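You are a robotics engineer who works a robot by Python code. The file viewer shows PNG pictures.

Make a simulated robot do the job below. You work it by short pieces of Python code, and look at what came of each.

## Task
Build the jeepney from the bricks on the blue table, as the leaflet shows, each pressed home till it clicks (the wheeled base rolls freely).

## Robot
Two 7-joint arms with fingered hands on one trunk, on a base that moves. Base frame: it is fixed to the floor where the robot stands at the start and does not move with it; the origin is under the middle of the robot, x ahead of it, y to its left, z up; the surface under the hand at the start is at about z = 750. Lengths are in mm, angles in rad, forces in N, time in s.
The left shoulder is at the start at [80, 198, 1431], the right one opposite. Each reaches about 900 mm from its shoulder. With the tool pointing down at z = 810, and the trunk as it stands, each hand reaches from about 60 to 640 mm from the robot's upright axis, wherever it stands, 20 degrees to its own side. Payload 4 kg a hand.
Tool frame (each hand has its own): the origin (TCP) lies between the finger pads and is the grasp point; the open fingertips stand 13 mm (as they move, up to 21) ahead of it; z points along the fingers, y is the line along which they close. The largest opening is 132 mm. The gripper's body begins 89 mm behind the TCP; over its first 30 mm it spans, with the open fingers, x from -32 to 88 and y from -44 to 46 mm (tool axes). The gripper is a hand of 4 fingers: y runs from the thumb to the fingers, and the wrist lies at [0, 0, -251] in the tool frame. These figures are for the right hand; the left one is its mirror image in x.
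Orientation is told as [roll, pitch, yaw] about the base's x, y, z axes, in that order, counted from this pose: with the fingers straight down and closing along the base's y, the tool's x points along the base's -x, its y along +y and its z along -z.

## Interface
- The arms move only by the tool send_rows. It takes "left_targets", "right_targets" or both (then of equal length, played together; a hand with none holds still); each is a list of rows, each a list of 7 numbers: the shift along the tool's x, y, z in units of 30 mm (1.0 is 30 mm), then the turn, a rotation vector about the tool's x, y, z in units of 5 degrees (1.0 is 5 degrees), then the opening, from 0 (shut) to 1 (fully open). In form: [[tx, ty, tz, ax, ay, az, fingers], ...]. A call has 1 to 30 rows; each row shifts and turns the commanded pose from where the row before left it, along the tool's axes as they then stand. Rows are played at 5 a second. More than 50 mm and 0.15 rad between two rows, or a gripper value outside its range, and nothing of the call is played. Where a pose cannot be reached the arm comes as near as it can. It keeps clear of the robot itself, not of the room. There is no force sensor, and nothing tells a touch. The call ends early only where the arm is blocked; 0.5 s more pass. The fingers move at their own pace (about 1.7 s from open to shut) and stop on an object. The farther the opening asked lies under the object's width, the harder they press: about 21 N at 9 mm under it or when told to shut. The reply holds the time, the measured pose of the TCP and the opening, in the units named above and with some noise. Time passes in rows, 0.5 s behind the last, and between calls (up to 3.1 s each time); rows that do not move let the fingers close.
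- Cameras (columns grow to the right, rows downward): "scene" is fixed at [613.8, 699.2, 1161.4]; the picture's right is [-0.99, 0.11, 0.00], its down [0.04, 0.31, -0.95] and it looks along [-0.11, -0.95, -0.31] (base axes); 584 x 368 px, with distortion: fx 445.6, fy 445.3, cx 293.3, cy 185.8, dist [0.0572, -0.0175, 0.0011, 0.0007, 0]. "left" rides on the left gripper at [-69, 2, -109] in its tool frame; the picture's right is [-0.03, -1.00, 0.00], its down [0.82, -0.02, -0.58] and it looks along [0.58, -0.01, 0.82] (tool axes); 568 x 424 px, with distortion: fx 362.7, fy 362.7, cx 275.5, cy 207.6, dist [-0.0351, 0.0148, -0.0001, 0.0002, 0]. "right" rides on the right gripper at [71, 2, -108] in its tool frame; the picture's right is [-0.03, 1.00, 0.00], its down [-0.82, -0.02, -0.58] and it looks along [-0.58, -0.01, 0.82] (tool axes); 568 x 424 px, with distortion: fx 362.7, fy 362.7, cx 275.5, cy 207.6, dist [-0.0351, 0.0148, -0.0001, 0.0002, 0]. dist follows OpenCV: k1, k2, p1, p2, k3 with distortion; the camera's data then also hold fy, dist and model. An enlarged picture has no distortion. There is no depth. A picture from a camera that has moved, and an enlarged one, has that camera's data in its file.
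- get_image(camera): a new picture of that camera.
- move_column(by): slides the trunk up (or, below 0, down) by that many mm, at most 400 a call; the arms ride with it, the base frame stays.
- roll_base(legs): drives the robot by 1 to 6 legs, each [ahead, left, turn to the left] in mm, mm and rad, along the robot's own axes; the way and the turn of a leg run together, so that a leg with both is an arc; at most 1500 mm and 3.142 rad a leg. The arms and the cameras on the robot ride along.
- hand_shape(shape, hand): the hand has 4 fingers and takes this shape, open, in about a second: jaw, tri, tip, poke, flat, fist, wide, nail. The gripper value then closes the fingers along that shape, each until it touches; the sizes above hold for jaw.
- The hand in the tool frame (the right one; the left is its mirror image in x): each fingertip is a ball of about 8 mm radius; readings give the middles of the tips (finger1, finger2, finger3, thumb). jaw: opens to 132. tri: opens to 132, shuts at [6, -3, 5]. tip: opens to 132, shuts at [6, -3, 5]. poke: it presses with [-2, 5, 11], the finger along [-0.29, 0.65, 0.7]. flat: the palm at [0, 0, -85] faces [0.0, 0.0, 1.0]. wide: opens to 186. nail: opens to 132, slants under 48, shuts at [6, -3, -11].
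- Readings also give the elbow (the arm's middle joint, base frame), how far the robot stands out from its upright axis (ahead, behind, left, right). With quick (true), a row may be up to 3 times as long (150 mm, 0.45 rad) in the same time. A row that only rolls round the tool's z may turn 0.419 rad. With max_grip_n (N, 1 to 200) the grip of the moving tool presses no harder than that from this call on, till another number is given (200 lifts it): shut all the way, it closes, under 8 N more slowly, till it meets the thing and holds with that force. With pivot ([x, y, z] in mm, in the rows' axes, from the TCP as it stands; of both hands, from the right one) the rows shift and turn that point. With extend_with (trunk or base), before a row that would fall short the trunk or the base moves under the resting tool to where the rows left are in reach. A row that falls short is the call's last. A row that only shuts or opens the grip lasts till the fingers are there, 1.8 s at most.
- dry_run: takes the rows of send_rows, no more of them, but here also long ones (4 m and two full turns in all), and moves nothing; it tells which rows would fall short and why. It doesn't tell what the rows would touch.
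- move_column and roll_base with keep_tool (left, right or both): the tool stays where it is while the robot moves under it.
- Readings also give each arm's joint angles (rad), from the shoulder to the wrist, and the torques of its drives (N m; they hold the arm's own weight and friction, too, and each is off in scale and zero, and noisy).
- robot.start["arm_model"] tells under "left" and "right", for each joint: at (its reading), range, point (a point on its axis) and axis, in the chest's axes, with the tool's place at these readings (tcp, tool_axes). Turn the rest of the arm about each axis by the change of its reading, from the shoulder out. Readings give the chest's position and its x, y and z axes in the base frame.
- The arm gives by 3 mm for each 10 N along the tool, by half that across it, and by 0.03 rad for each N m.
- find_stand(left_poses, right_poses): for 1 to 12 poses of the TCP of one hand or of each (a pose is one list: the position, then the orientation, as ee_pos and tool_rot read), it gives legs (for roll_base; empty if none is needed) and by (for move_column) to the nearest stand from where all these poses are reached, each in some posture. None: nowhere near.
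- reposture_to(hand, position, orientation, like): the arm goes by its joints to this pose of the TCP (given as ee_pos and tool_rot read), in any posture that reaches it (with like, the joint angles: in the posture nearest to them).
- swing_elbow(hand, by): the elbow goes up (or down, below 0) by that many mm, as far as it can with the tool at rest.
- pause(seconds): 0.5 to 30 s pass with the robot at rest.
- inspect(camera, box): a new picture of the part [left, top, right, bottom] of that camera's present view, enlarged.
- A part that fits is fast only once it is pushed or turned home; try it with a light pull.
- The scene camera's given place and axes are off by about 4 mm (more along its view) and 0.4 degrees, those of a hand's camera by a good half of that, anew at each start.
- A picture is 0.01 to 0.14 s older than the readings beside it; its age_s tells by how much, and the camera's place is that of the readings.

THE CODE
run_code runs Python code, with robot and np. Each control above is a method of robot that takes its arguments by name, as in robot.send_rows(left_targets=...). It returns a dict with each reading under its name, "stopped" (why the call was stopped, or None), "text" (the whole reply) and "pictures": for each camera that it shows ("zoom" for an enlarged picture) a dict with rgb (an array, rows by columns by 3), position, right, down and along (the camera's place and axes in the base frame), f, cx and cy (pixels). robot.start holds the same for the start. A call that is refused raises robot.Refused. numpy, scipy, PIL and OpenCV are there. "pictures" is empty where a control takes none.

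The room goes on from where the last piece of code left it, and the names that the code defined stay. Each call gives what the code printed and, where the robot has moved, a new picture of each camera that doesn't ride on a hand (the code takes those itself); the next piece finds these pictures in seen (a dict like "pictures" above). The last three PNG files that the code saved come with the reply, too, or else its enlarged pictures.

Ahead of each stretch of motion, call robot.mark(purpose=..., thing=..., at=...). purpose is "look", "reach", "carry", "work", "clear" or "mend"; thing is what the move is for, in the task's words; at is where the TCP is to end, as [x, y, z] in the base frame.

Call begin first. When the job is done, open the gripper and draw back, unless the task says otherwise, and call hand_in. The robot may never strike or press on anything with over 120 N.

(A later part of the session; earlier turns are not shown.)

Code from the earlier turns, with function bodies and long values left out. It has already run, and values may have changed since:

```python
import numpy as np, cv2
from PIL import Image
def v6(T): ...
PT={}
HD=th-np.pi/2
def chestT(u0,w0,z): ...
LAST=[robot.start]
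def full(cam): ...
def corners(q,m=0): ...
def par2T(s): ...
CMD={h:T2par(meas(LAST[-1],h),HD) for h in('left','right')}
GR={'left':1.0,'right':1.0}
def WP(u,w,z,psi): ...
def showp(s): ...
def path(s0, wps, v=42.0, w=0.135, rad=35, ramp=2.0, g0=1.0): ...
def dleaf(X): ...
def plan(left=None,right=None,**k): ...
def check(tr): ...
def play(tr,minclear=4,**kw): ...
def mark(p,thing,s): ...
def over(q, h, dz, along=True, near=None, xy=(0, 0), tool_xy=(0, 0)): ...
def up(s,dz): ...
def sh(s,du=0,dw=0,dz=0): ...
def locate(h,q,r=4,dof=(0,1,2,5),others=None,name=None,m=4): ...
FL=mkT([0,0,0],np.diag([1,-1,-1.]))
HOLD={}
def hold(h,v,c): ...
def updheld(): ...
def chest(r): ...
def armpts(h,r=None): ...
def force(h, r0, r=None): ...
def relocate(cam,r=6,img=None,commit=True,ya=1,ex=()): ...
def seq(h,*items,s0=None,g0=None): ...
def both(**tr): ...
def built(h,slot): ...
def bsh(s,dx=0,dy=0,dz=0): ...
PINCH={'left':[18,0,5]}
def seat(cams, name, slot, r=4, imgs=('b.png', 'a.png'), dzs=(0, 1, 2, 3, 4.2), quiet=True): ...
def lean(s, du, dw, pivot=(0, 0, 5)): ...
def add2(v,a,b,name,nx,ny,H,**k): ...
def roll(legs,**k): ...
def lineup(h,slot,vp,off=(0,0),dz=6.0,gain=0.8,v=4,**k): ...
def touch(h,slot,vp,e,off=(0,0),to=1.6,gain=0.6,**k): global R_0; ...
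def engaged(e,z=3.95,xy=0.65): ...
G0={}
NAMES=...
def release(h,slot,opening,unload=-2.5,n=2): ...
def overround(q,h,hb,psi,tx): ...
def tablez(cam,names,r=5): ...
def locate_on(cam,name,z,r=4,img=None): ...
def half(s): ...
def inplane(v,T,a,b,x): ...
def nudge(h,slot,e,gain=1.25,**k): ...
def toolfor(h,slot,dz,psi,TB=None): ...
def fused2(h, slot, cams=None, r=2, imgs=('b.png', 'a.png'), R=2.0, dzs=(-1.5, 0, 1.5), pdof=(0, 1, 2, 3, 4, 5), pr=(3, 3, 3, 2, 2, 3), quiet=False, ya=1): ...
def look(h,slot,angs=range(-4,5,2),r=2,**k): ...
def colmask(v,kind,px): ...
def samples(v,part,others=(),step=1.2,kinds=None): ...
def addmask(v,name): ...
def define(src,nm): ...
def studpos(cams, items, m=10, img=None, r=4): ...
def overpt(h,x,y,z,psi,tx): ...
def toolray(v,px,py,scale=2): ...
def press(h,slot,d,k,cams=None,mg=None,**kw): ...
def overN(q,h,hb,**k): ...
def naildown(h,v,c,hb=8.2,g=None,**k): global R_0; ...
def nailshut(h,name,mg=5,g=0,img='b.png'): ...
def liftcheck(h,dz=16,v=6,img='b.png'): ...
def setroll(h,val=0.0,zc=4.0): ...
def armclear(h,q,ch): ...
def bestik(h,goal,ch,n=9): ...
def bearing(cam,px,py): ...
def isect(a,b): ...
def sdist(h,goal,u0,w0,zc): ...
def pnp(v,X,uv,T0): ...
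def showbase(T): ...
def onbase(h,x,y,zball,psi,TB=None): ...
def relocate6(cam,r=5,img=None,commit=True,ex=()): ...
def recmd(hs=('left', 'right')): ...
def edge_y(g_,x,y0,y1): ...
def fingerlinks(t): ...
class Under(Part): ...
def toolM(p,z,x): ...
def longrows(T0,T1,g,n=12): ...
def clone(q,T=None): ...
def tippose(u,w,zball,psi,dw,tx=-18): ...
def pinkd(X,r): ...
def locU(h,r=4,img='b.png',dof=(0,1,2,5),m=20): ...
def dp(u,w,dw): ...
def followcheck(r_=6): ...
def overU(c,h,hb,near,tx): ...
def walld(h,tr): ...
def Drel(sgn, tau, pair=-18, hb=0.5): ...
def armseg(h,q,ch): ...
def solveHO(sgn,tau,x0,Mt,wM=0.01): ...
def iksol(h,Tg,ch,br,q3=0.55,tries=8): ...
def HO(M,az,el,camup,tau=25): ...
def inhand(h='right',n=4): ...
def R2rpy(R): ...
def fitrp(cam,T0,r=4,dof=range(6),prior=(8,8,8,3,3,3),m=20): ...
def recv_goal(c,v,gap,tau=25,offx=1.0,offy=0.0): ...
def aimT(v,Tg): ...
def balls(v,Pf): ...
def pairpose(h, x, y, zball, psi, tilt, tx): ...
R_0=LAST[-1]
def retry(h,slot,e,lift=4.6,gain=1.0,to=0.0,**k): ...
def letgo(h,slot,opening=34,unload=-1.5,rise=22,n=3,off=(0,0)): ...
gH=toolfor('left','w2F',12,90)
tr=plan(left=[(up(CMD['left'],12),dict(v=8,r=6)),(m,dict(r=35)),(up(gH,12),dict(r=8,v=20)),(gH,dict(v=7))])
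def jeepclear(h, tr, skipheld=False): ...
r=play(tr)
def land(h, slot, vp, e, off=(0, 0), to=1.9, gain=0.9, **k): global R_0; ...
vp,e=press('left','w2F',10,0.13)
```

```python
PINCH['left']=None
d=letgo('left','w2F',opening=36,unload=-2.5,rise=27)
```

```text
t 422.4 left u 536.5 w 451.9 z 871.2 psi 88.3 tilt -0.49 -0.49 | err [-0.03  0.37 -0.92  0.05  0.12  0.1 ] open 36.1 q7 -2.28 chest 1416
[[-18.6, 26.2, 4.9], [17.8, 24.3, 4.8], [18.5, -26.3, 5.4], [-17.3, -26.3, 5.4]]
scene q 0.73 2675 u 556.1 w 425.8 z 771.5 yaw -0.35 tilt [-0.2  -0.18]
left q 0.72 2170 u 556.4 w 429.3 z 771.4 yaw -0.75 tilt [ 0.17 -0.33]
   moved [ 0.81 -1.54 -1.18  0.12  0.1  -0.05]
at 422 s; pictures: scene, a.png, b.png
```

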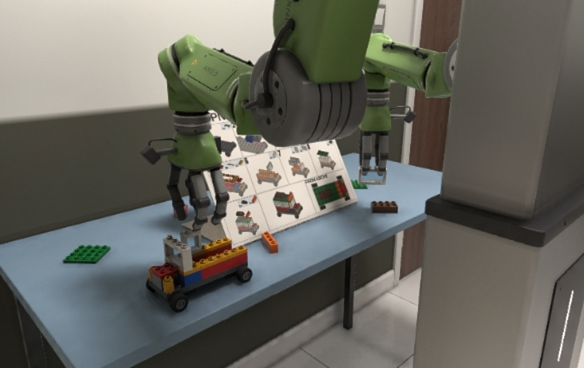

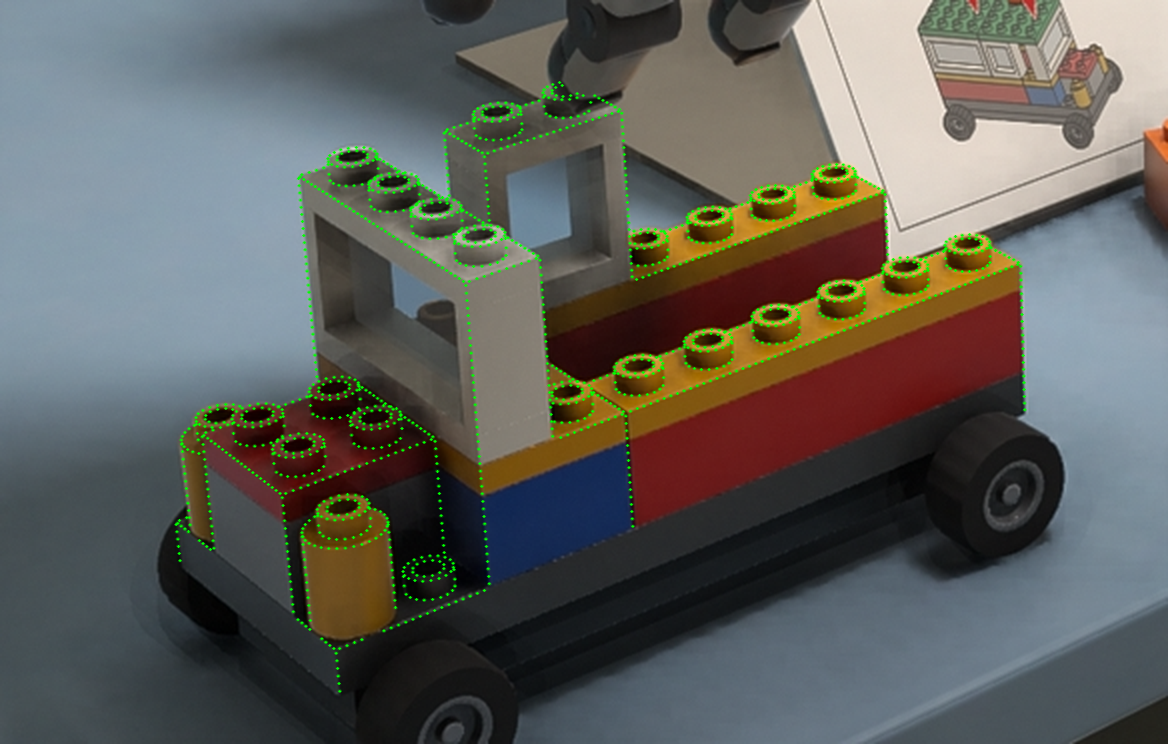

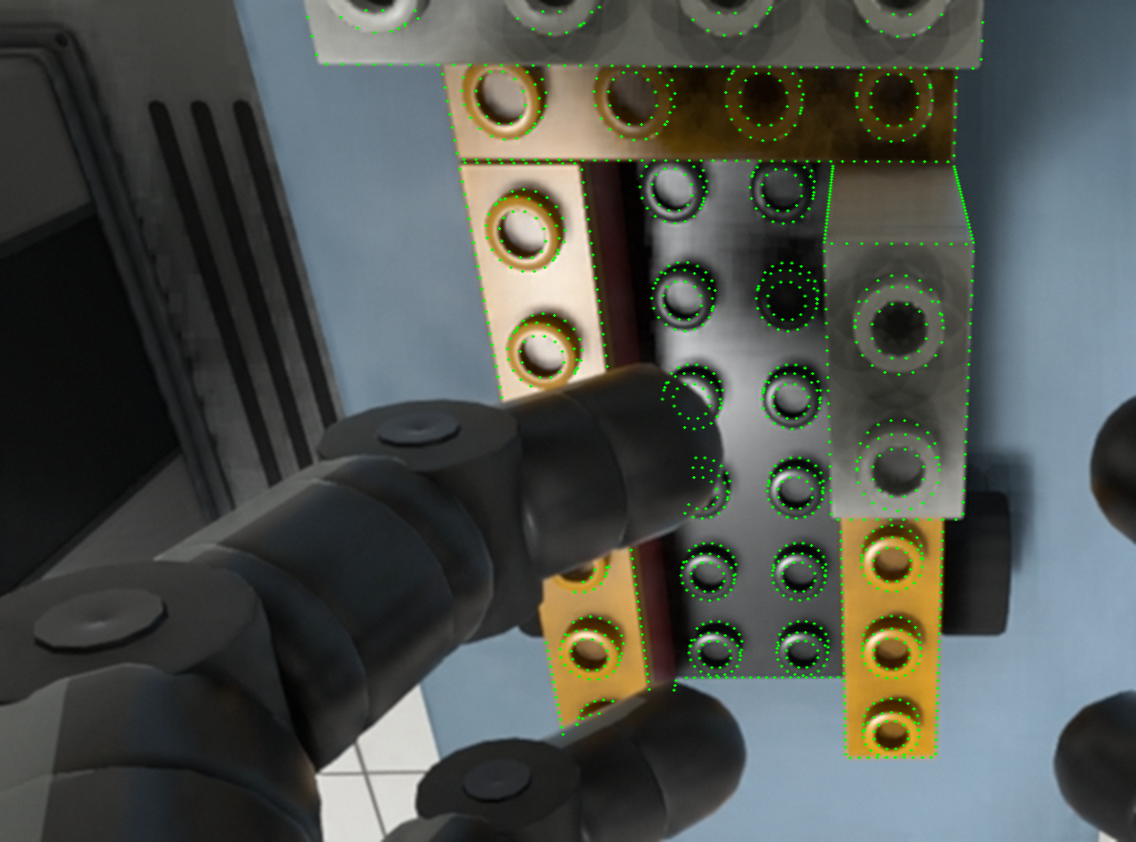

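```python
relocate('scene',r=4)
updheld(); v,c=locate('right',PT['win4b'],r=2,dof=range(6)); hold('right',v,c); print(v6(HOLD['right'][1]@FL))
gH=bsh(toolfor('right','w4F',13,90),-5,0); print(showp(gH))
trR=path(CMD['right'],[(WP(100,490,885,52),dict(r=40,v=25)),(WP(380,478,890,88),dict(r=60)),(bsh(up(gH,14),-12,0),dict(r=10)),(gH,dict(v=8))],g0=GR['right'])
trL=path(CMD['left'],[(sh(up(CMD['left'],25),20,10),dict(r=20)),WP(760,540,930,170)],g0=GR['left'])
tr=both(left=trL,right=trR); check(tr); print([float(x) for x in jeepclear('right',tr['right'])],min(jeepclear('left',tr['left'])))
print([round(float(dleaf(corners(clone(PT['win4b'],par2T(x[:6])@HOLD['right'][1]))).min())) for x in trR])
print([round(float(iksol('right',par2T(x[:6]),chest(LAST[-1]),-1,q3=0.79)[1]),2) for x in trR])
```

```text
scene: assembly q 0.73 n 2676  u 556.3 w 425.6 z 771.6 yaw -0.36 tilt [-0.16 -0.18]
right win4b   u 82.7 w 414.8 z 839.4  yaw(vs u) 133.4 n 506 inl 0.86 rms 0.28 | in tool [-0.78  0.55 39.69]
[-0.78  0.55 39.69  0.13 -1.2   0.4 ]
u 502.9 w 449.7 z 859.4 psi 90.0 tilt -0.64 0.79
left 16 rows; clearance leaflet/other hand (np.float64(103.5), np.float64(152.4))
right 16 rows; clearance leaflet/other hand (np.float64(43.8), np.float64(152.4))
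every row is in reach
left fingertips at the last pose, as now bent (base frame): [[900.0, 32.0, 924.0], [917.0, 1.0, 924.0], [963.0, 24.0, 924.0], [946.0, 56.0, 924.0]]
right fingertips at the last pose, as now bent (base frame): [[650.0, -56.0, 855.0], [678.0, -35.0, 855.0], [694.0, -55.0, 854.0], [664.0, -77.0, 855.0]]
[349.6, 347.9, 343.3, 323.6, 286.9, 247.3, 206.5, 166.3, 127.1, 88.9, 53.3, 30.4, 24.2, 10.9, 6.9, 5.4] 19.7
[88, 73, 54, 39, 41, 44, 48, 53, 57, 62, 67, 74, 80, 81, 81, 80]
[-0.66, -0.61, -0.53, -0.48, -0.49, -0.5, -0.49, -0.46, -0.41, -0.36, -0.3, -0.23, -0.15, -0.12, -0.1, -0.1]
at 422 s; pictures: scene, 1787_zoom.png, 1790_zoom.png
```

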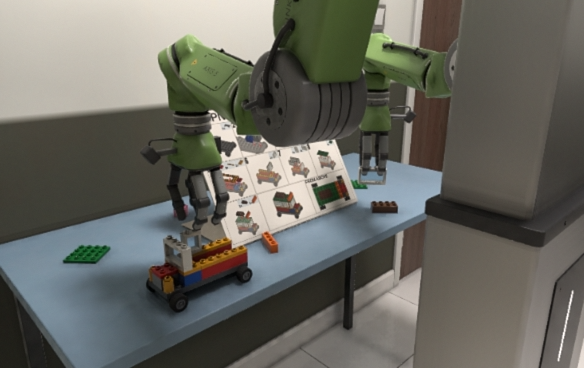

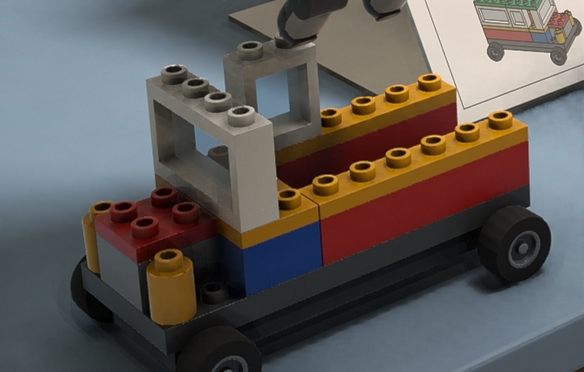

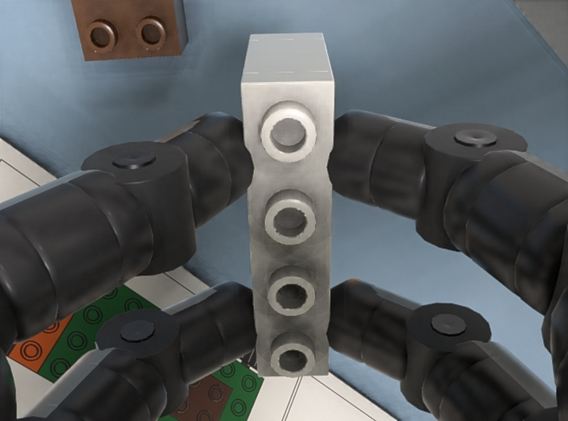

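```python
gH=bsh(toolfor('right','w4F',13,90),-8,0)
trR=path(CMD['right'],[(WP(100,492,885,52),dict(r=35,v=20)),(WP(380,480,890,88),dict(r=60,v=36)),(bsh(up(gH,14),-12,0),dict(r=10,v=30)),(gH,dict(v=8))],g0=GR['right'])
tr=both(left=trL,right=trR)
mark('carry',NAMES['w4F'],gH); r=play(tr); print(r['right_fingertips'])
vp,e=look('right','w4F',r=5)
```

```text
t 427.3 left u 759.0 w 540.5 z 930.2 psi 169.8 tilt -0.08 -0.10 | err [-0.98  0.49  0.2  -0.24 -0.08 -0.1 ] open 36.1 q7 -1.39 chest 1423
t 427.3 right u 499.1 w 449.7 z 859.8 psi 90.2 tilt -0.45 0.88 | err [-0.76  0.06  0.39  0.13  0.18  0.08] open 11.8 q7 -1.63 chest 1423
[[17.9, 13.2, 5.1], [-18.3, 12.3, 4.0], [-17.8, -12.1, 5.3], [18.9, -12.1, 5.0]]
   right: assembly q 0.81 n 2250  u 551.6 w 428.3 z 772.2 yaw -0.76 tilt [-0.2   0.12]
   scene: assembly q 0.74 n 4046  u 556.3 w 425.7 z 771.8 yaw -0.31 tilt [-0.26 -0.18]
win4b vs w4F: dxyz [-7.39  0.32 13.6 ] rot [0.1  0.03 0.29] q 0.76 | others [(0.76, [-7.4, 0.3, 13.6]), (0.76, [-7.4, 0.3, 13.6])]
      in tool [-0.75  0.26 40.02  0.29 -0.83  0.63]
at 427 s; pictures: scene, b.png, a.png
```

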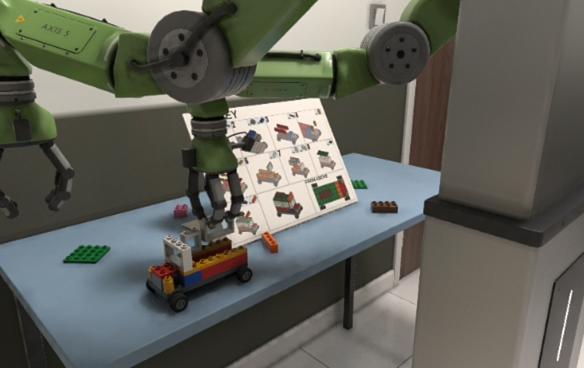

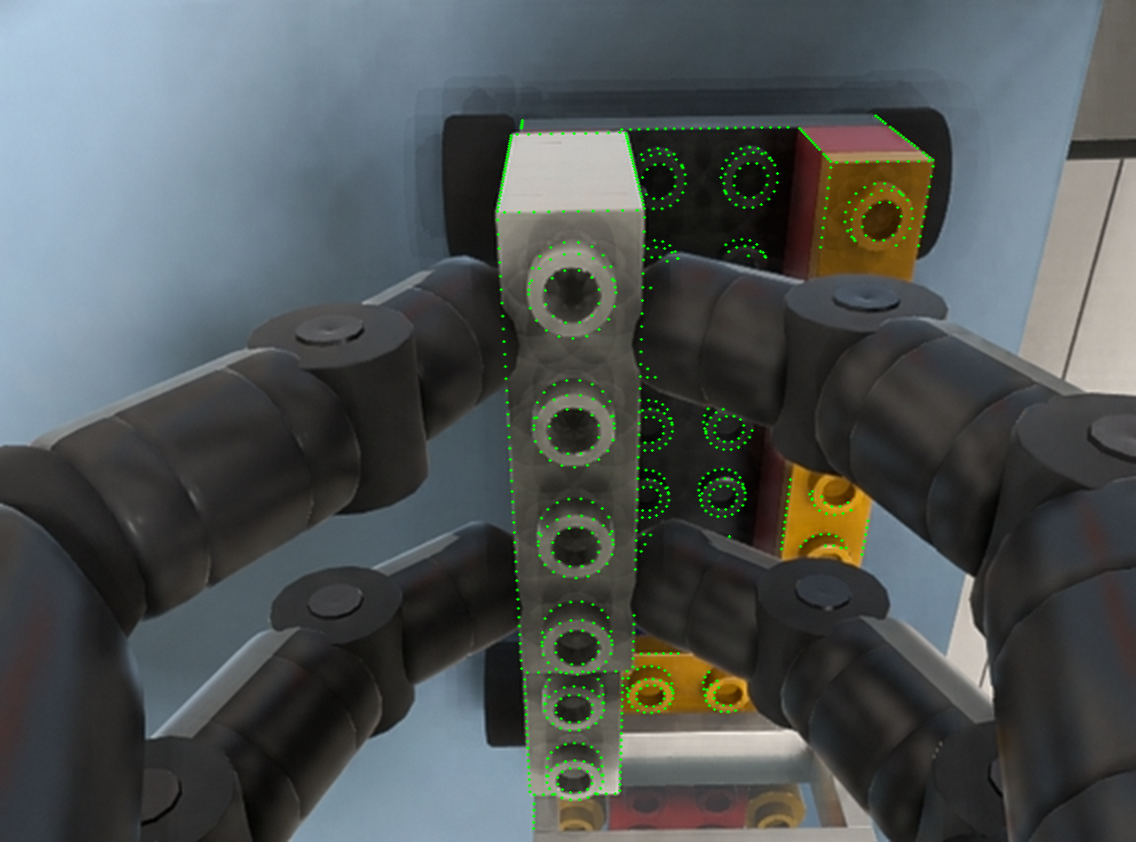

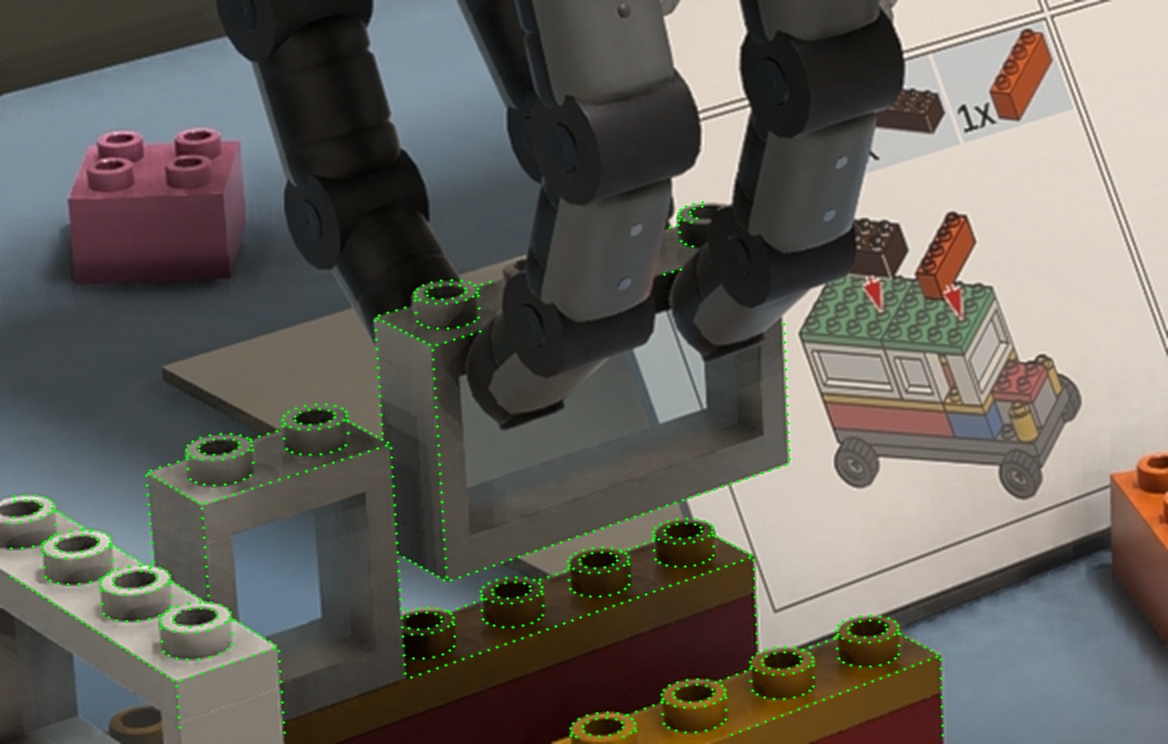

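```python
vp,e=lineup('right','w4F',vp,off=(0.4,0.2),dz=6,gain=1.0,v=3)
if np.hypot(e[0],e[1])<1.4 and e[2]>4.5:
    vp,e=land('right','w4F',vp,e,off=(0.3,0.25)); print(engaged(e))
```

```text
t 428.8 right u 507.5 w 450.3 z 852.8 psi 89.7 tilt -0.65 0.58 | err [-0.15  0.44  1.01 -0.04  0.04 -0.12] open 11.8 q7 -1.63 chest 1423
   right: assembly q 0.81 n 2513  u 553.5 w 428.0 z 771.8 yaw -0.68 tilt [-0.16  0.3 ]
   scene: assembly q 0.75 n 3806  u 556.3 w 425.9 z 771.7 yaw -0.34 tilt [-0.33 -0.16]
win4b vs w4F: dxyz [0.21 0.81 6.8 ] rot [ 0.07 -0.32 -0.21] q 0.77 | others [(0.77, [0.2, 0.8, 6.8]), (0.77, [0.2, 0.8, 6.8])]
      in tool [-0.4   0.41 39.47  0.07 -0.75  0.51]
t 430.2 right u 508.2 w 451.2 z 849.1 psi 89.7 tilt -0.45 0.60 | err [ 0.47  0.84  2.2  -0.25  0.25 -0.11] open 11.9 q7 -1.64 chest 1423
   F [ 0.91 -0.    2.29]
   right: assembly q 0.80 n 2527  u 553.3 w 428.9 z 771.1 yaw -0.83 tilt [-0.23  0.22]
   scene: assembly q 0.74 n 3875  u 557.1 w 425.7 z 771.8 yaw -0.32 tilt [-0.31 -0.17]
win4b vs w4F: dxyz [-0.05  0.1   3.24] rot [ 0.08 -0.23  0.18] q 0.81 | others [(0.81, [-0.0, 0.1, 3.2]), (0.81, [-0.0, 0.1, 3.2])]
      in tool [-0.44  0.59 39.45  0.04 -0.66  0.21]
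True
at 430 s; pictures: scene, b.png, a.png
```

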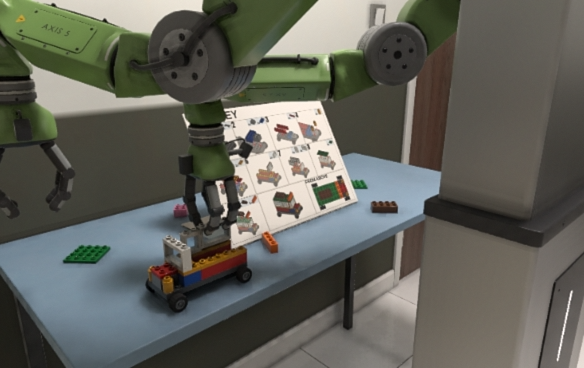

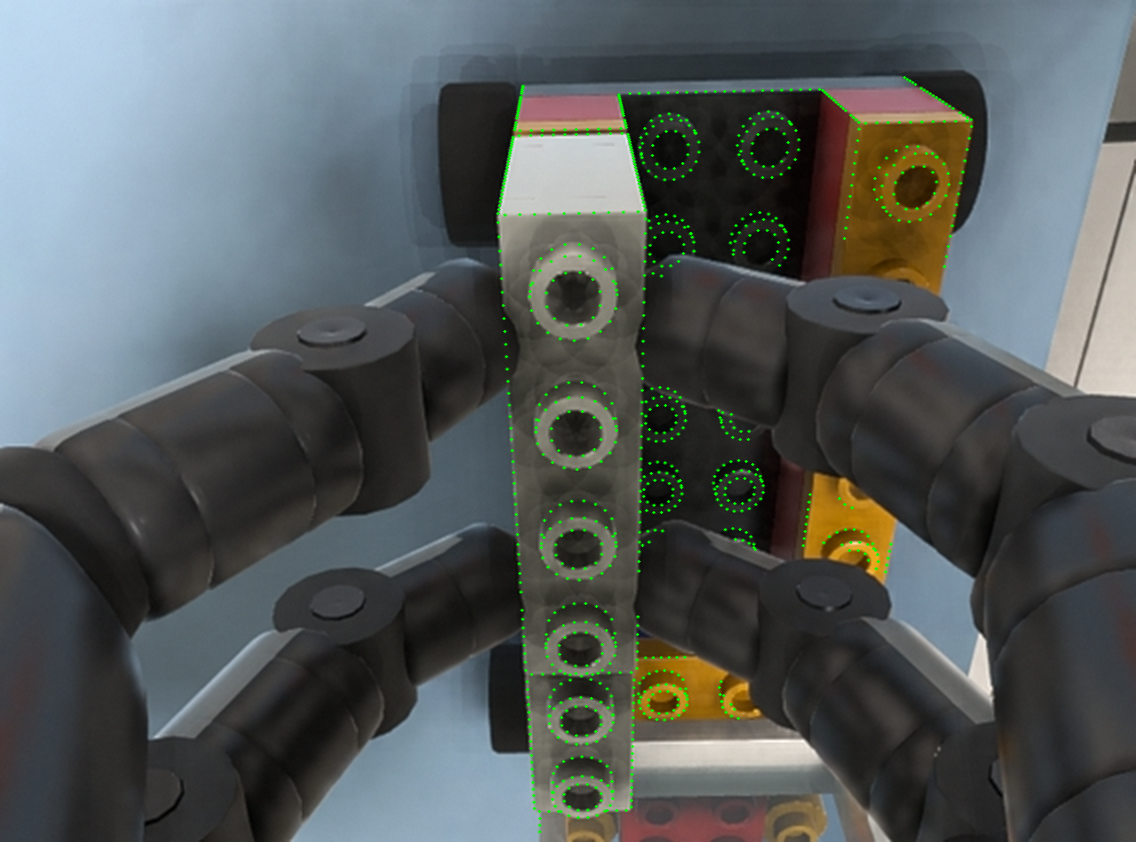

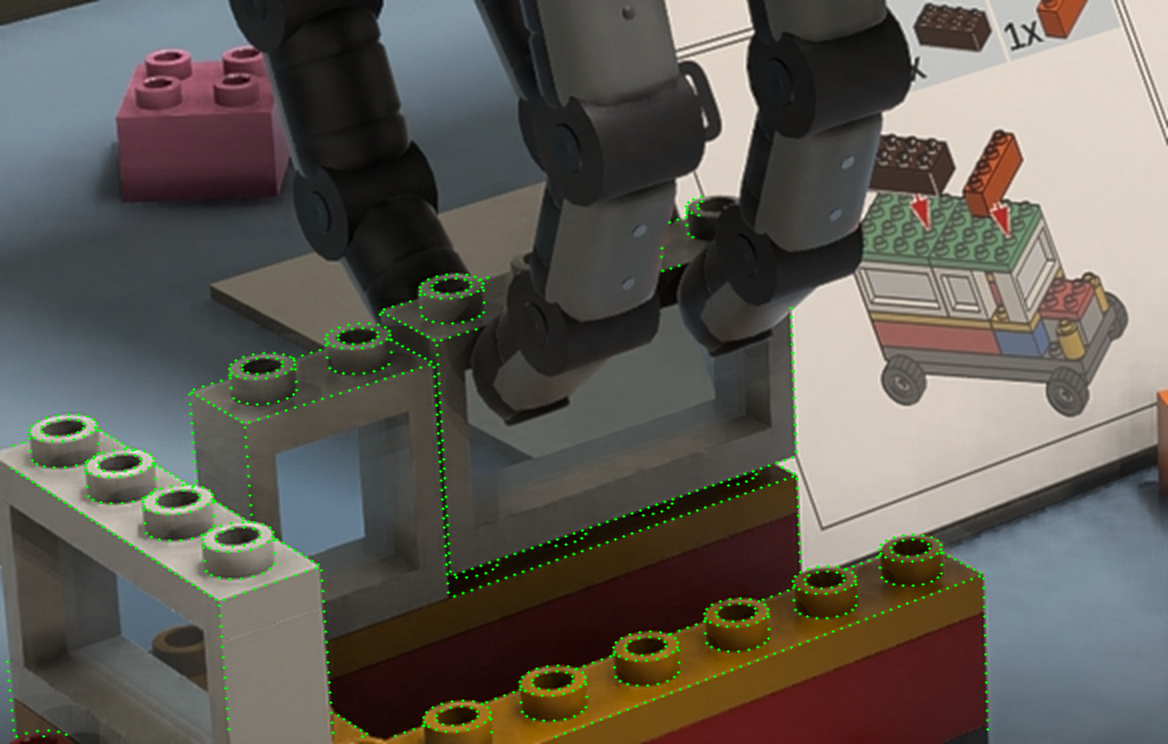

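```python
vp,e=press('right','w4F',16,0.29)
```

```text
t 432.1 right u 503.6 w 446.2 z 831.9 psi 89.6 tilt -0.58 1.07 | err [-0.52 -1.12 -0.5  -0.31  0.11  0.36] open 10.0 q7 -1.66 chest 1423
   F [ 1.24 -1.36 -0.5 ] [[17.5, 5.5, 2.0], [-17.7, 6.2, 0.8], [-18.2, -6.2, 2.4], [18.3, -6.1, 1.7]]
   right: assembly q 0.69 n 2170  u 549.5 w 424.6 z 773.5 yaw 0.33 tilt [-0.4   1.02]
   scene: assembly q 0.74 n 3723  u 553.3 w 422.2 z 773.3 yaw 0.94 tilt [-0.37  1.39]
win4b in w4F: dxyz [-0.47 -0.28  1.17] rot [-0.42  1.14  0.39] q 0.66 corner gaps [1.86 1.74 0.59 0.48]
      in tool [-1.47 -0.3  23.49  0.97  1.31 -1.02]
at 432 s; pictures: scene, b.png, a.png
```

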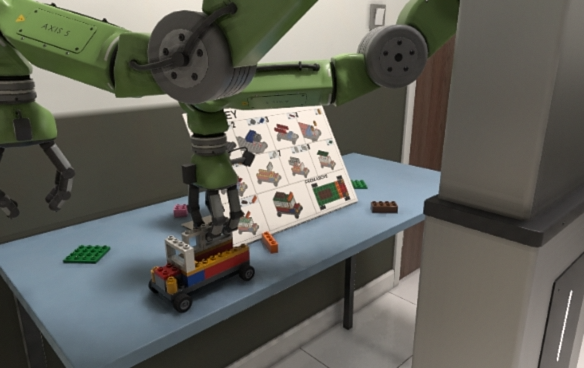

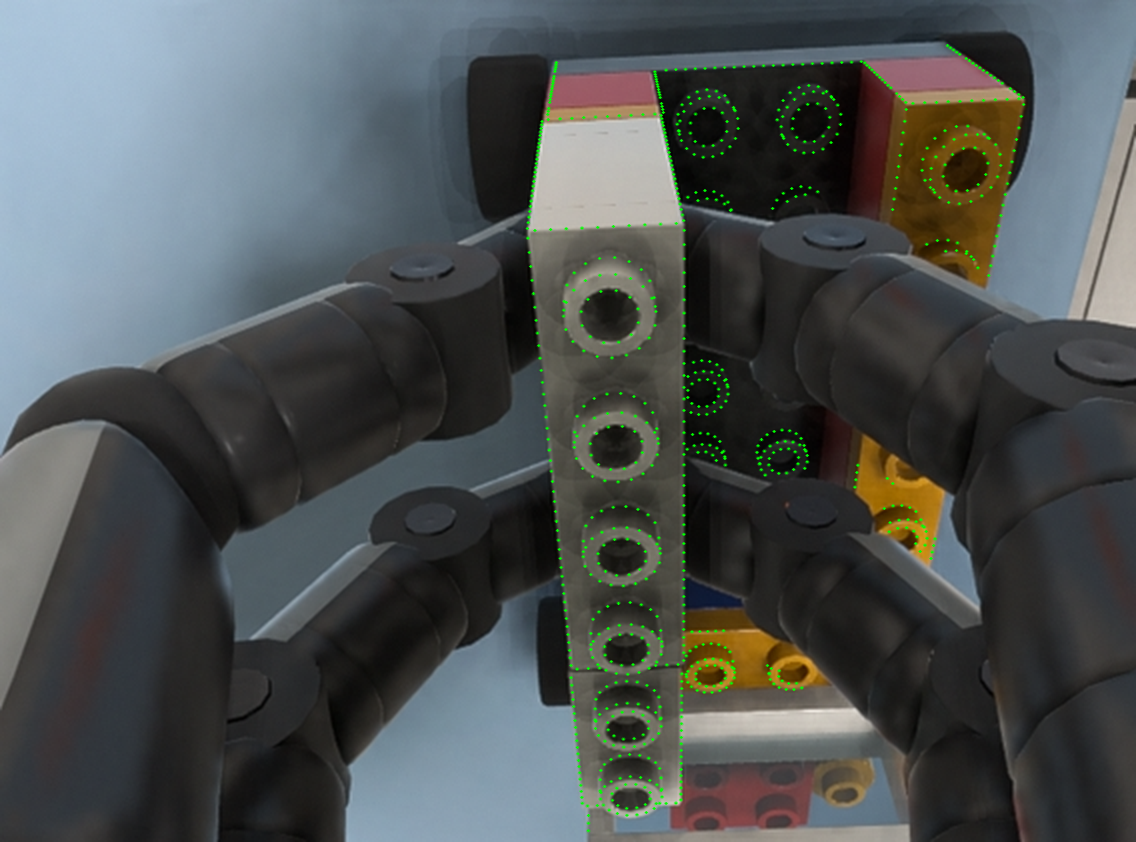

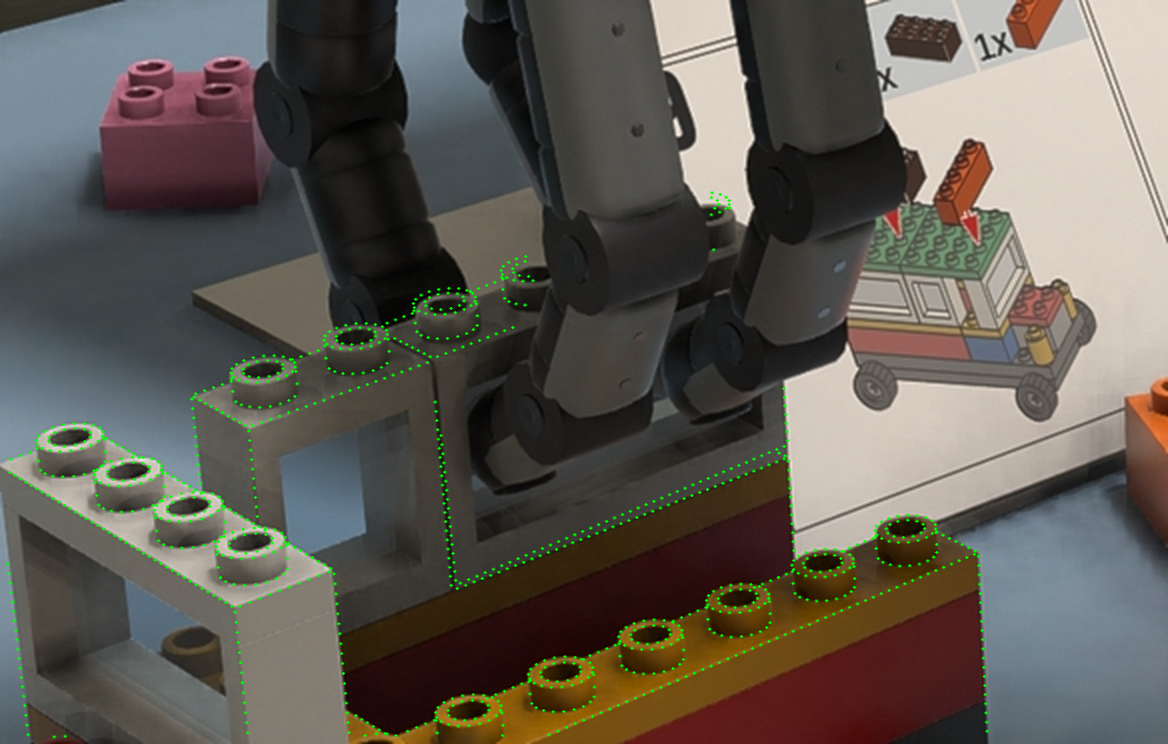

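```python
a=up(CMD['right'],-2.0); mark('clear',NAMES['w4F'],up(a,45))
r=play(both(right=seq('right',('move',[(a,dict(v=1.5))]),('grip',40,4)))); print(r['right_fingertips'])
HOLD.pop('right')
vp,e=seat(['right','scene'],'win4b','w4F')
```

```text
t 435.0 right u 504.8 w 446.9 z 830.1 psi 89.7 tilt -0.46 0.80 | err [ 0.64 -0.5  -0.3  -0.25  0.23  0.09] open 40.6 q7 -1.67 chest 1423
[[18.4, 28.5, 4.5], [-18.0, 28.4, 4.7], [-18.1, -28.4, 4.7], [17.0, -27.4, 5.1]]
   right: assembly q 0.77 n 3457  u 552.0 w 423.5 z 771.3 yaw 0.70 tilt [-0.4   0.36]
   scene: assembly q 0.73 n 3787  u 554.4 w 422.9 z 771.2 yaw 0.93 tilt [-0.34 -0.08]
win4b in w4F: dxyz [-0.31 -0.01 -0.14] rot [-0.42  0.13  0.03] q 0.80 corner gaps [-0.02 -0.13 -0.16 -0.27]
      in tool [-2.36 -0.34 25.05  0.95 -0.41 -1.07]
at 435 s; pictures: scene, b.png, a.png
```

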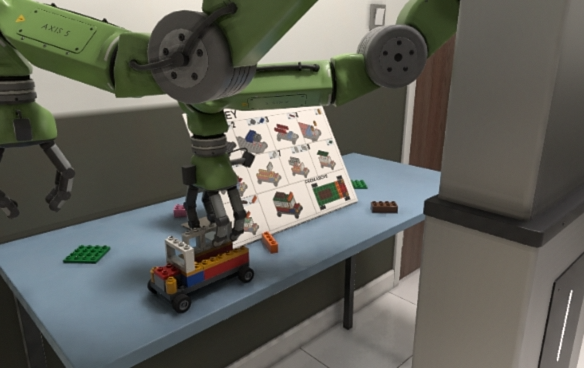

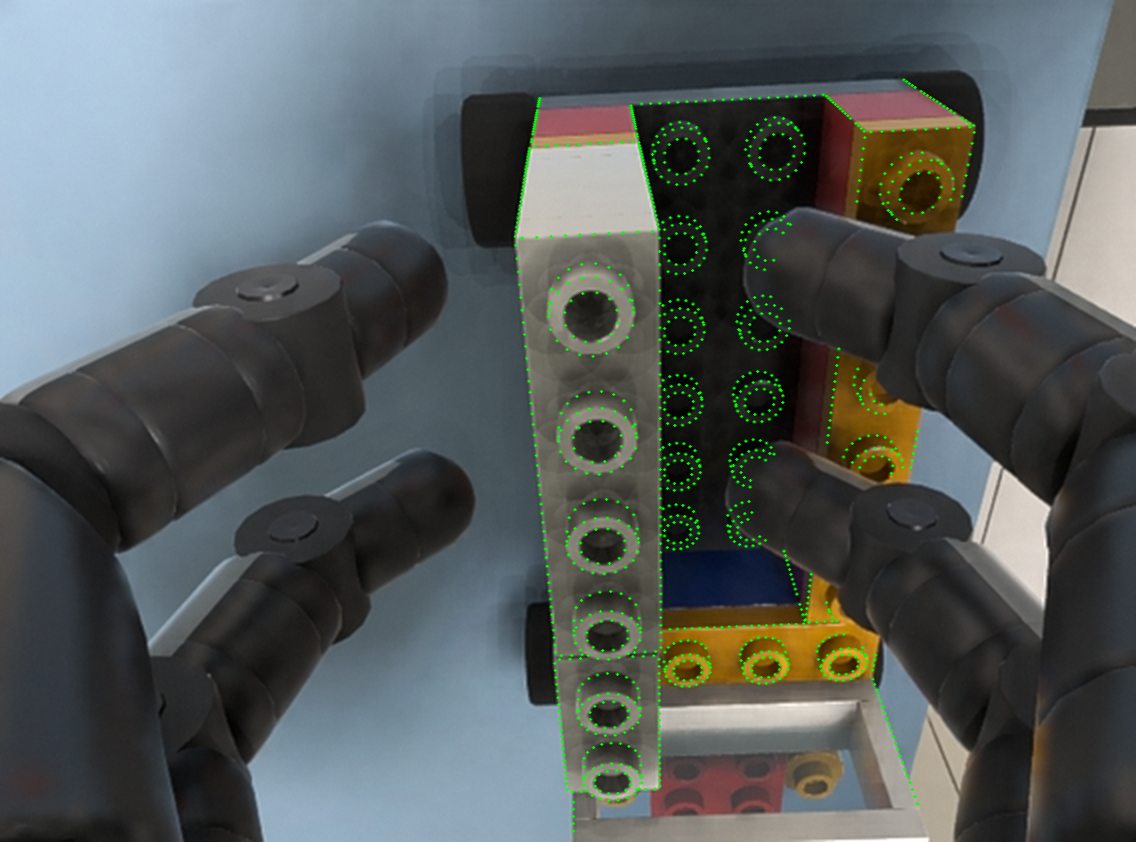

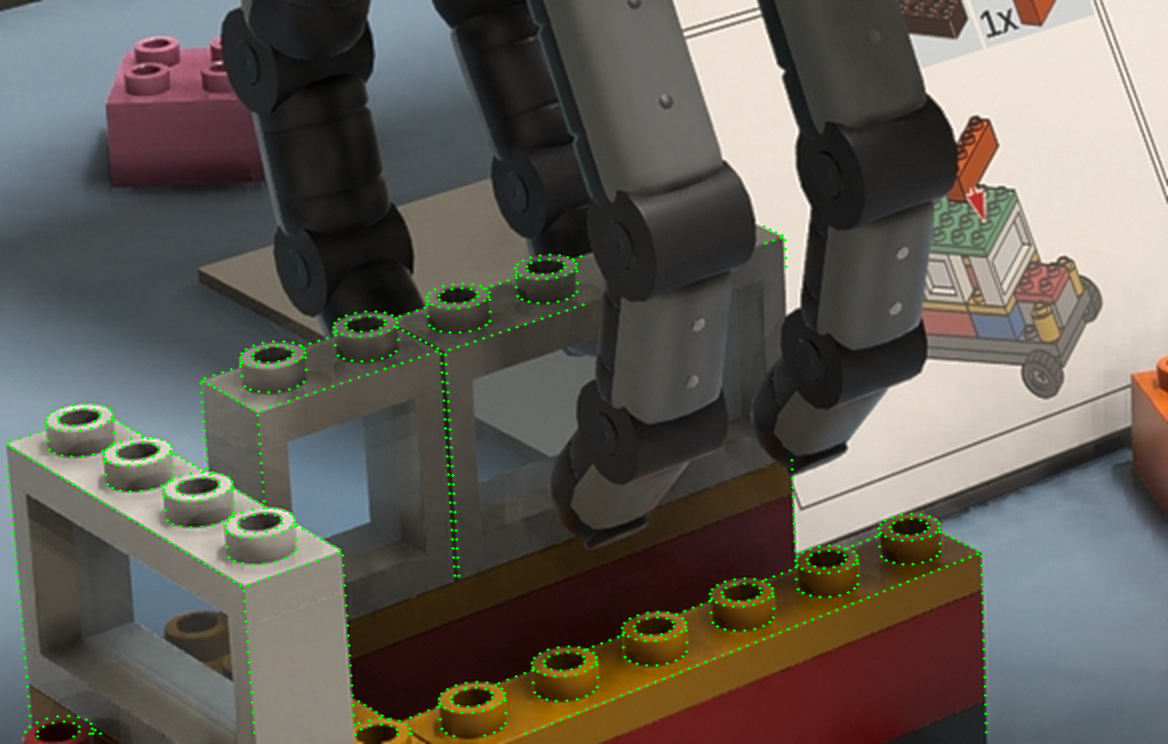

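```python
built('win4b','w4F')
def bestik2(h,goal,ch,br=-1):
    out=[]
    for q3 in (0.1,0.3,0.5,0.7,0.9,1.1):
        q=iksol(h,par2T(goal),ch,br,q3=q3,tries=3)
        if q is not None: out.append((round(float(q[2]),2),round(float(armclear(h,q,ch)[0])),round(float(q[5]),2),round(float(q[6]),2)))
    return out
gR4=lean(over(PT['win4c'],'right',35.8,near=100),0,-6); gL2=over(PT['win2b'],'left',35.8,near=217,tool_xy=(-18,0))
print(showp(gR4),showp(gL2)); print('wall',walld('right',[np.r_[gR4,26/132]]),walld('left',[np.r_[gL2,30/132]]))
for u0,w0 in [(130,276),(170,276),(170,250),(210,276)]:
    ch=chestT(u0,w0,1422); print(u0,w0,'R',bestik2('right',gR4,ch)); print('      L',bestik2('left',gL2,ch))
    print('   hi R',bestik2('right',WP(75,780,1062,100),ch)); print('   hi L',bestik2('left',WP(178,775,1062,217),ch))
```

```text
u 75.3 w 812.2 z 789.8 psi 101.2 tilt -4.78 -3.62 u 177.8 w 777.6 z 789.8 psi 216.9 tilt 0.00 0.00
wall 5.23189020489167 41.39821090045507
130 276 R [(0.1, 17, -1.55, -2.56), (0.3, 21, -1.5, -2.57), (0.5, 27, -1.44, -2.6), (0.7, 37, -1.34, -2.63), (0.87, 49, -1.19, -2.68), (0.87, 49, -1.19, -2.68)]
      L [(0.1, 14, -1.7, -0.07), (0.3, 18, -1.66, -0.09), (0.5, 24, -1.59, -0.11), (0.7, 32, -1.5, -0.15), (0.9, 44, -1.33, -0.21), (0.91, 45, -1.32, -0.22)]
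   hi R [(1.06, 163, -2.85, -1.71), (1.06, 163, -2.85, -1.71), (1.06, 163, -2.85, -1.71), (1.1, 168, -2.8, -1.76)]
   hi L [(1.07, 164, -2.85, 0.7), (1.07, 164, -2.85, 0.7), (1.07, 164, -2.85, 0.7), (1.07, 164, -2.85, 0.7), (1.07, 164, -2.85, 0.7), (1.1, 167, -2.81, 0.67)]
170 276 R [(0.3, 18, -1.53, -2.65), (0.5, 23, -1.47, -2.67), (0.7, 31, -1.38, -2.7), (0.89, 43, -1.25, -2.75), (0.94, 48, -1.19, -2.77)]
      L [(0.1, 19, -1.65, -0.01), (0.3, 23, -1.61, -0.03), (0.5, 30, -1.53, -0.06), (0.7, 39, -1.41, -0.1), (0.8, 47, -1.31, -0.14), (0.8, 47, -1.31, -0.14)]
   hi R [(1.12, 166, -2.85, -1.8), (1.12, 166, -2.85, -1.8), (1.12, 166, -2.85, -1.8), (1.12, 166, -2.85, -1.8), (1.12, 166, -2.85, -1.8), (1.12, 166, -2.85, -1.8)]
   hi L [(0.98, 158, -2.85, 0.79), (0.98, 158, -2.85, 0.79), (0.98, 158, -2.85, 0.79), (0.98, 158, -2.85, 0.79), (0.98, 158, -2.85, 0.79), (1.1, 171, -2.71, 0.66)]
170 250 R [(0.1, 21, -1.5, -2.68), (0.5, 32, -1.37, -2.72), (0.7, 43, -1.24, -2.76), (0.75, 49, -1.17, -2.78), (0.75, 49, -1.17, -2.78)]
      L [(0.1, 27, -1.56, -0.07), (0.3, 32, -1.5, -0.09), (0.5, 42, -1.38, -0.13), (0.58, 49, -1.27, -0.17), (0.58, 49, -1.27, -0.17), (0.58, 49, -1.27, -0.17)]
   hi R [(0.97, 167, -2.85, -1.81), (0.97, 167, -2.85, -1.81), (0.97, 167, -2.85, -1.81), (0.97, 167, -2.85, -1.81), (1.1, 180, -2.7, -1.94)]
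   hi L [(0.8, 160, -2.85, 0.76), (0.8, 160, -2.85, 0.76), (0.8, 160, -2.85, 0.76), (0.8, 160, -2.85, 0.76), (0.99, 177, -2.66, 0.59), (1.1, 189, -2.56, 0.51)]
210 276 R [(0.1, 12, -1.59, -2.72), (0.3, 15, -1.55, -2.74), (0.5, 21, -1.49, -2.76), (0.7, 28, -1.41, -2.79), (0.9, 39, -1.28, -2.83), (0.99, 47, -1.19, -2.86)]
      L [(0.1, 27, -1.59, 0.04), (0.3, 31, -1.53, 0.02), (0.5, 39, -1.43, -0.02), (0.65, 50, -1.28, -0.07), (0.65, 50, -1.28, -0.07), (0.65, 50, -1.28, -0.07)]
   hi R [(1.16, 169, -2.85, -1.89), (1.16, 169, -2.85, -1.89), (1.16, 169, -2.85, -1.89)]
   hi L [(0.85, 153, -2.85, 0.86), (0.85, 153, -2.85, 0.86), (0.85, 153, -2.85, 0.86), (0.85, 153, -2.85, 0.86), (0.9, 157, -2.79, 0.81), (1.1, 177, -2.6, 0.64)]
at 435 s; pictures: none, as the robot has not moved
```

```python
gR=WP(315,628,1064,101); gL=WP(590,628,1064,217)
trR=path(CMD['right'],[(up(CMD['right'],50),dict(v=12,r=12)),(WP(440,500,1000,96),dict(r=60,g=30/132)),gR],g0=GR['right'])
trL=path(CMD['left'],[(WP(740,570,1000,190),dict(r=50,v=14)),(gL,dict(v=20))],g0=GR['left'])
tr=both(left=trL,right=trR); check(tr); print([float(x) for x in jeepclear('right',tr['right'])])
```

```text
left 16 rows; clearance leaflet/other hand (np.float64(113.1), np.float64(150.1))
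right 16 rows; clearance leaflet/other hand (np.float64(30.8), np.float64(150.1))
every row is in reach
left fingertips at the last pose, as now bent (base frame): [[824.0, -164.0, 1059.0], [859.0, -173.0, 1059.0], [873.0, -124.0, 1059.0], [839.0, -114.0, 1059.0]]
right fingertips at the last pose, as now bent (base frame): [[597.0, -305.0, 1059.0], [621.0, -278.0, 1059.0], [663.0, -316.0, 1059.0], [638.0, -343.0, 1059.0]]
[10.6, 10.7, 10.8, 14.1, 26.0, 54.1, 87.1, 118.9, 150.0, 179.9, 211.3, 245.3, 273.7, 284.6, 284.6, 284.6]
at 435 s; pictures: scene
```

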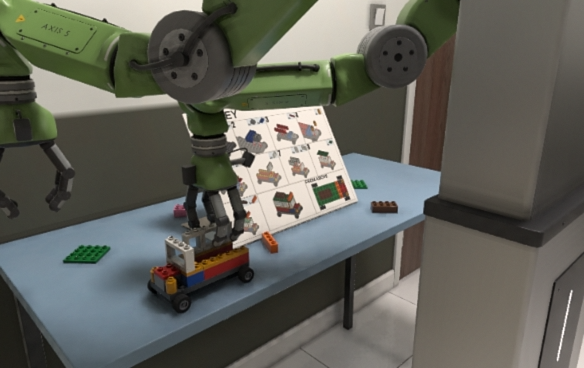

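```python
mark('reach','the two windows behind the leaflet',gR); r=play(tr)
relocate6('scene',r=3,img='a.png')
print(LAST[-1]['right_joint angles'],LAST[-1]['left_joint angles'],LAST[-1]['stands out'])
```

```text
t 439.1 left u 589.2 w 627.0 z 1064.3 psi 217.1 tilt 0.04 -0.07 | err [-0.83 -0.99  0.3   0.08  0.04 -0.07] open 36.1 q7 0.08 chest 1428
t 439.1 right u 313.8 w 627.5 z 1064.8 psi 101.1 tilt -0.18 0.40 | err [-1.15 -0.47  0.8   0.06 -0.18  0.4 ] open 30.3 q7 -1.94 chest 1428
scene q 0.75 2750 u 554.9 w 422.2 z 771.3 yaw 0.99 tilt [-0.2  -0.23]
[-0.288, 0.03, 1.129, 0.833, 1.1, -2.649, -1.941] [0.024, -0.117, 1.323, 0.75, 1.026, -2.557, 0.079] [598.0, 275.0, 277.0, 282.0]
at 439 s; pictures: scene, a.png
```

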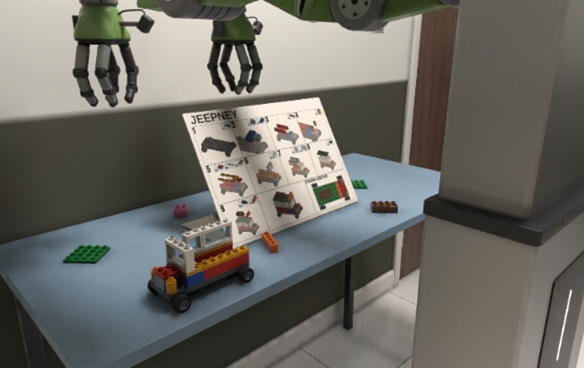

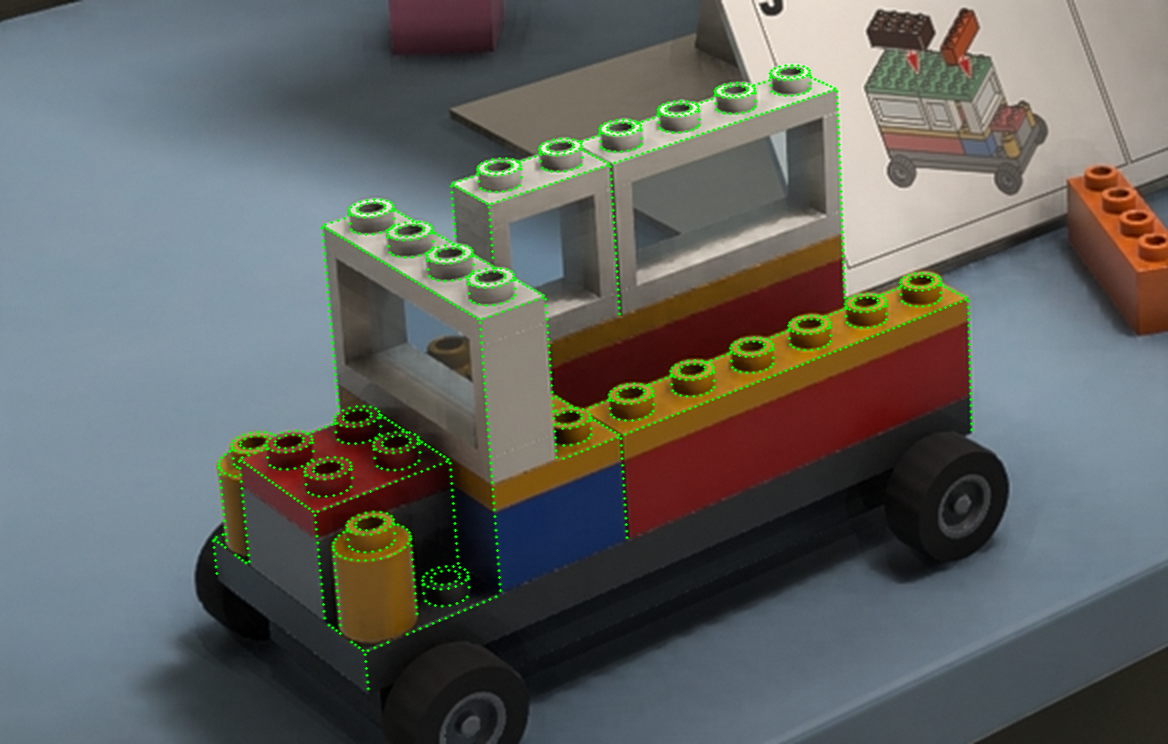

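```python
print(armpts('left')[2:5].round(),armpts('right')[2:5].round())
mark('reach','the two windows behind the leaflet',sh(CMD['right'],-240,146))
r=roll([[146,-240,float(HD-LAST[-1]['robot x, y, heading'][2])]]); recmd()
for cam,nm,img in (('right','win4c','b.png'),('left','win2b','c.png')):
    try:
        v,c=locate(cam,PT[nm],r=12,name=img,m=25,dof=(0,1,5))
    except Exception as ex: print(cam,ex)
vr=full('right'); Image.fromarray(vr.rgb).resize((1136,848),Image.LANCZOS).save('a.png')
```

```text
[[ 576.  159. 1261.]
 [ 581.  328. 1234.]
 [ 584.  432. 1237.]] [[ 183.  184. 1260.]
 [ 231.  345. 1226.]
 [ 261.  445. 1232.]]
None robot at [136.02 246.45] heading vs table 0.0
t 441.7 left u 345.9 w 774.9 z 1063.6 psi 216.9 tilt 0.06 -0.02 | err [ 0.77 -1.13 -0.4   0.03  0.06 -0.02] open 36.1 q7 0.07 chest 1428
t 441.7 right u 69.8 w 776.6 z 1063.5 psi 100.8 tilt 0.09 -0.16 | err [-0.26  1.04 -0.5  -0.11  0.09 -0.16] open 30.3 q7 -1.95 chest 1428
t 441.7 left u 345.9 w 774.9 z 1063.6 psi 216.9 tilt 0.06 -0.02 | err [-0.   -1.5  -0.4   0.    0.06 -0.02] open 36.1 q7 0.07 chest 1428
t 441.7 right u 69.8 w 776.6 z 1063.5 psi 100.8 tilt 0.09 -0.16 | err [ 0.    0.   -0.5   0.    0.09 -0.16] open 30.3 q7 -1.95 chest 1428
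right win4c   u 76.8 w 818.8 z 749.0  yaw(vs u) -169.0 n 503 inl 0.72 rms 0.43 | in tool [ -0.38 -41.98 316.6 ]
left cannot unpack non-iterable NoneType object
at 442 s; pictures: scene, b.png, a.png
```

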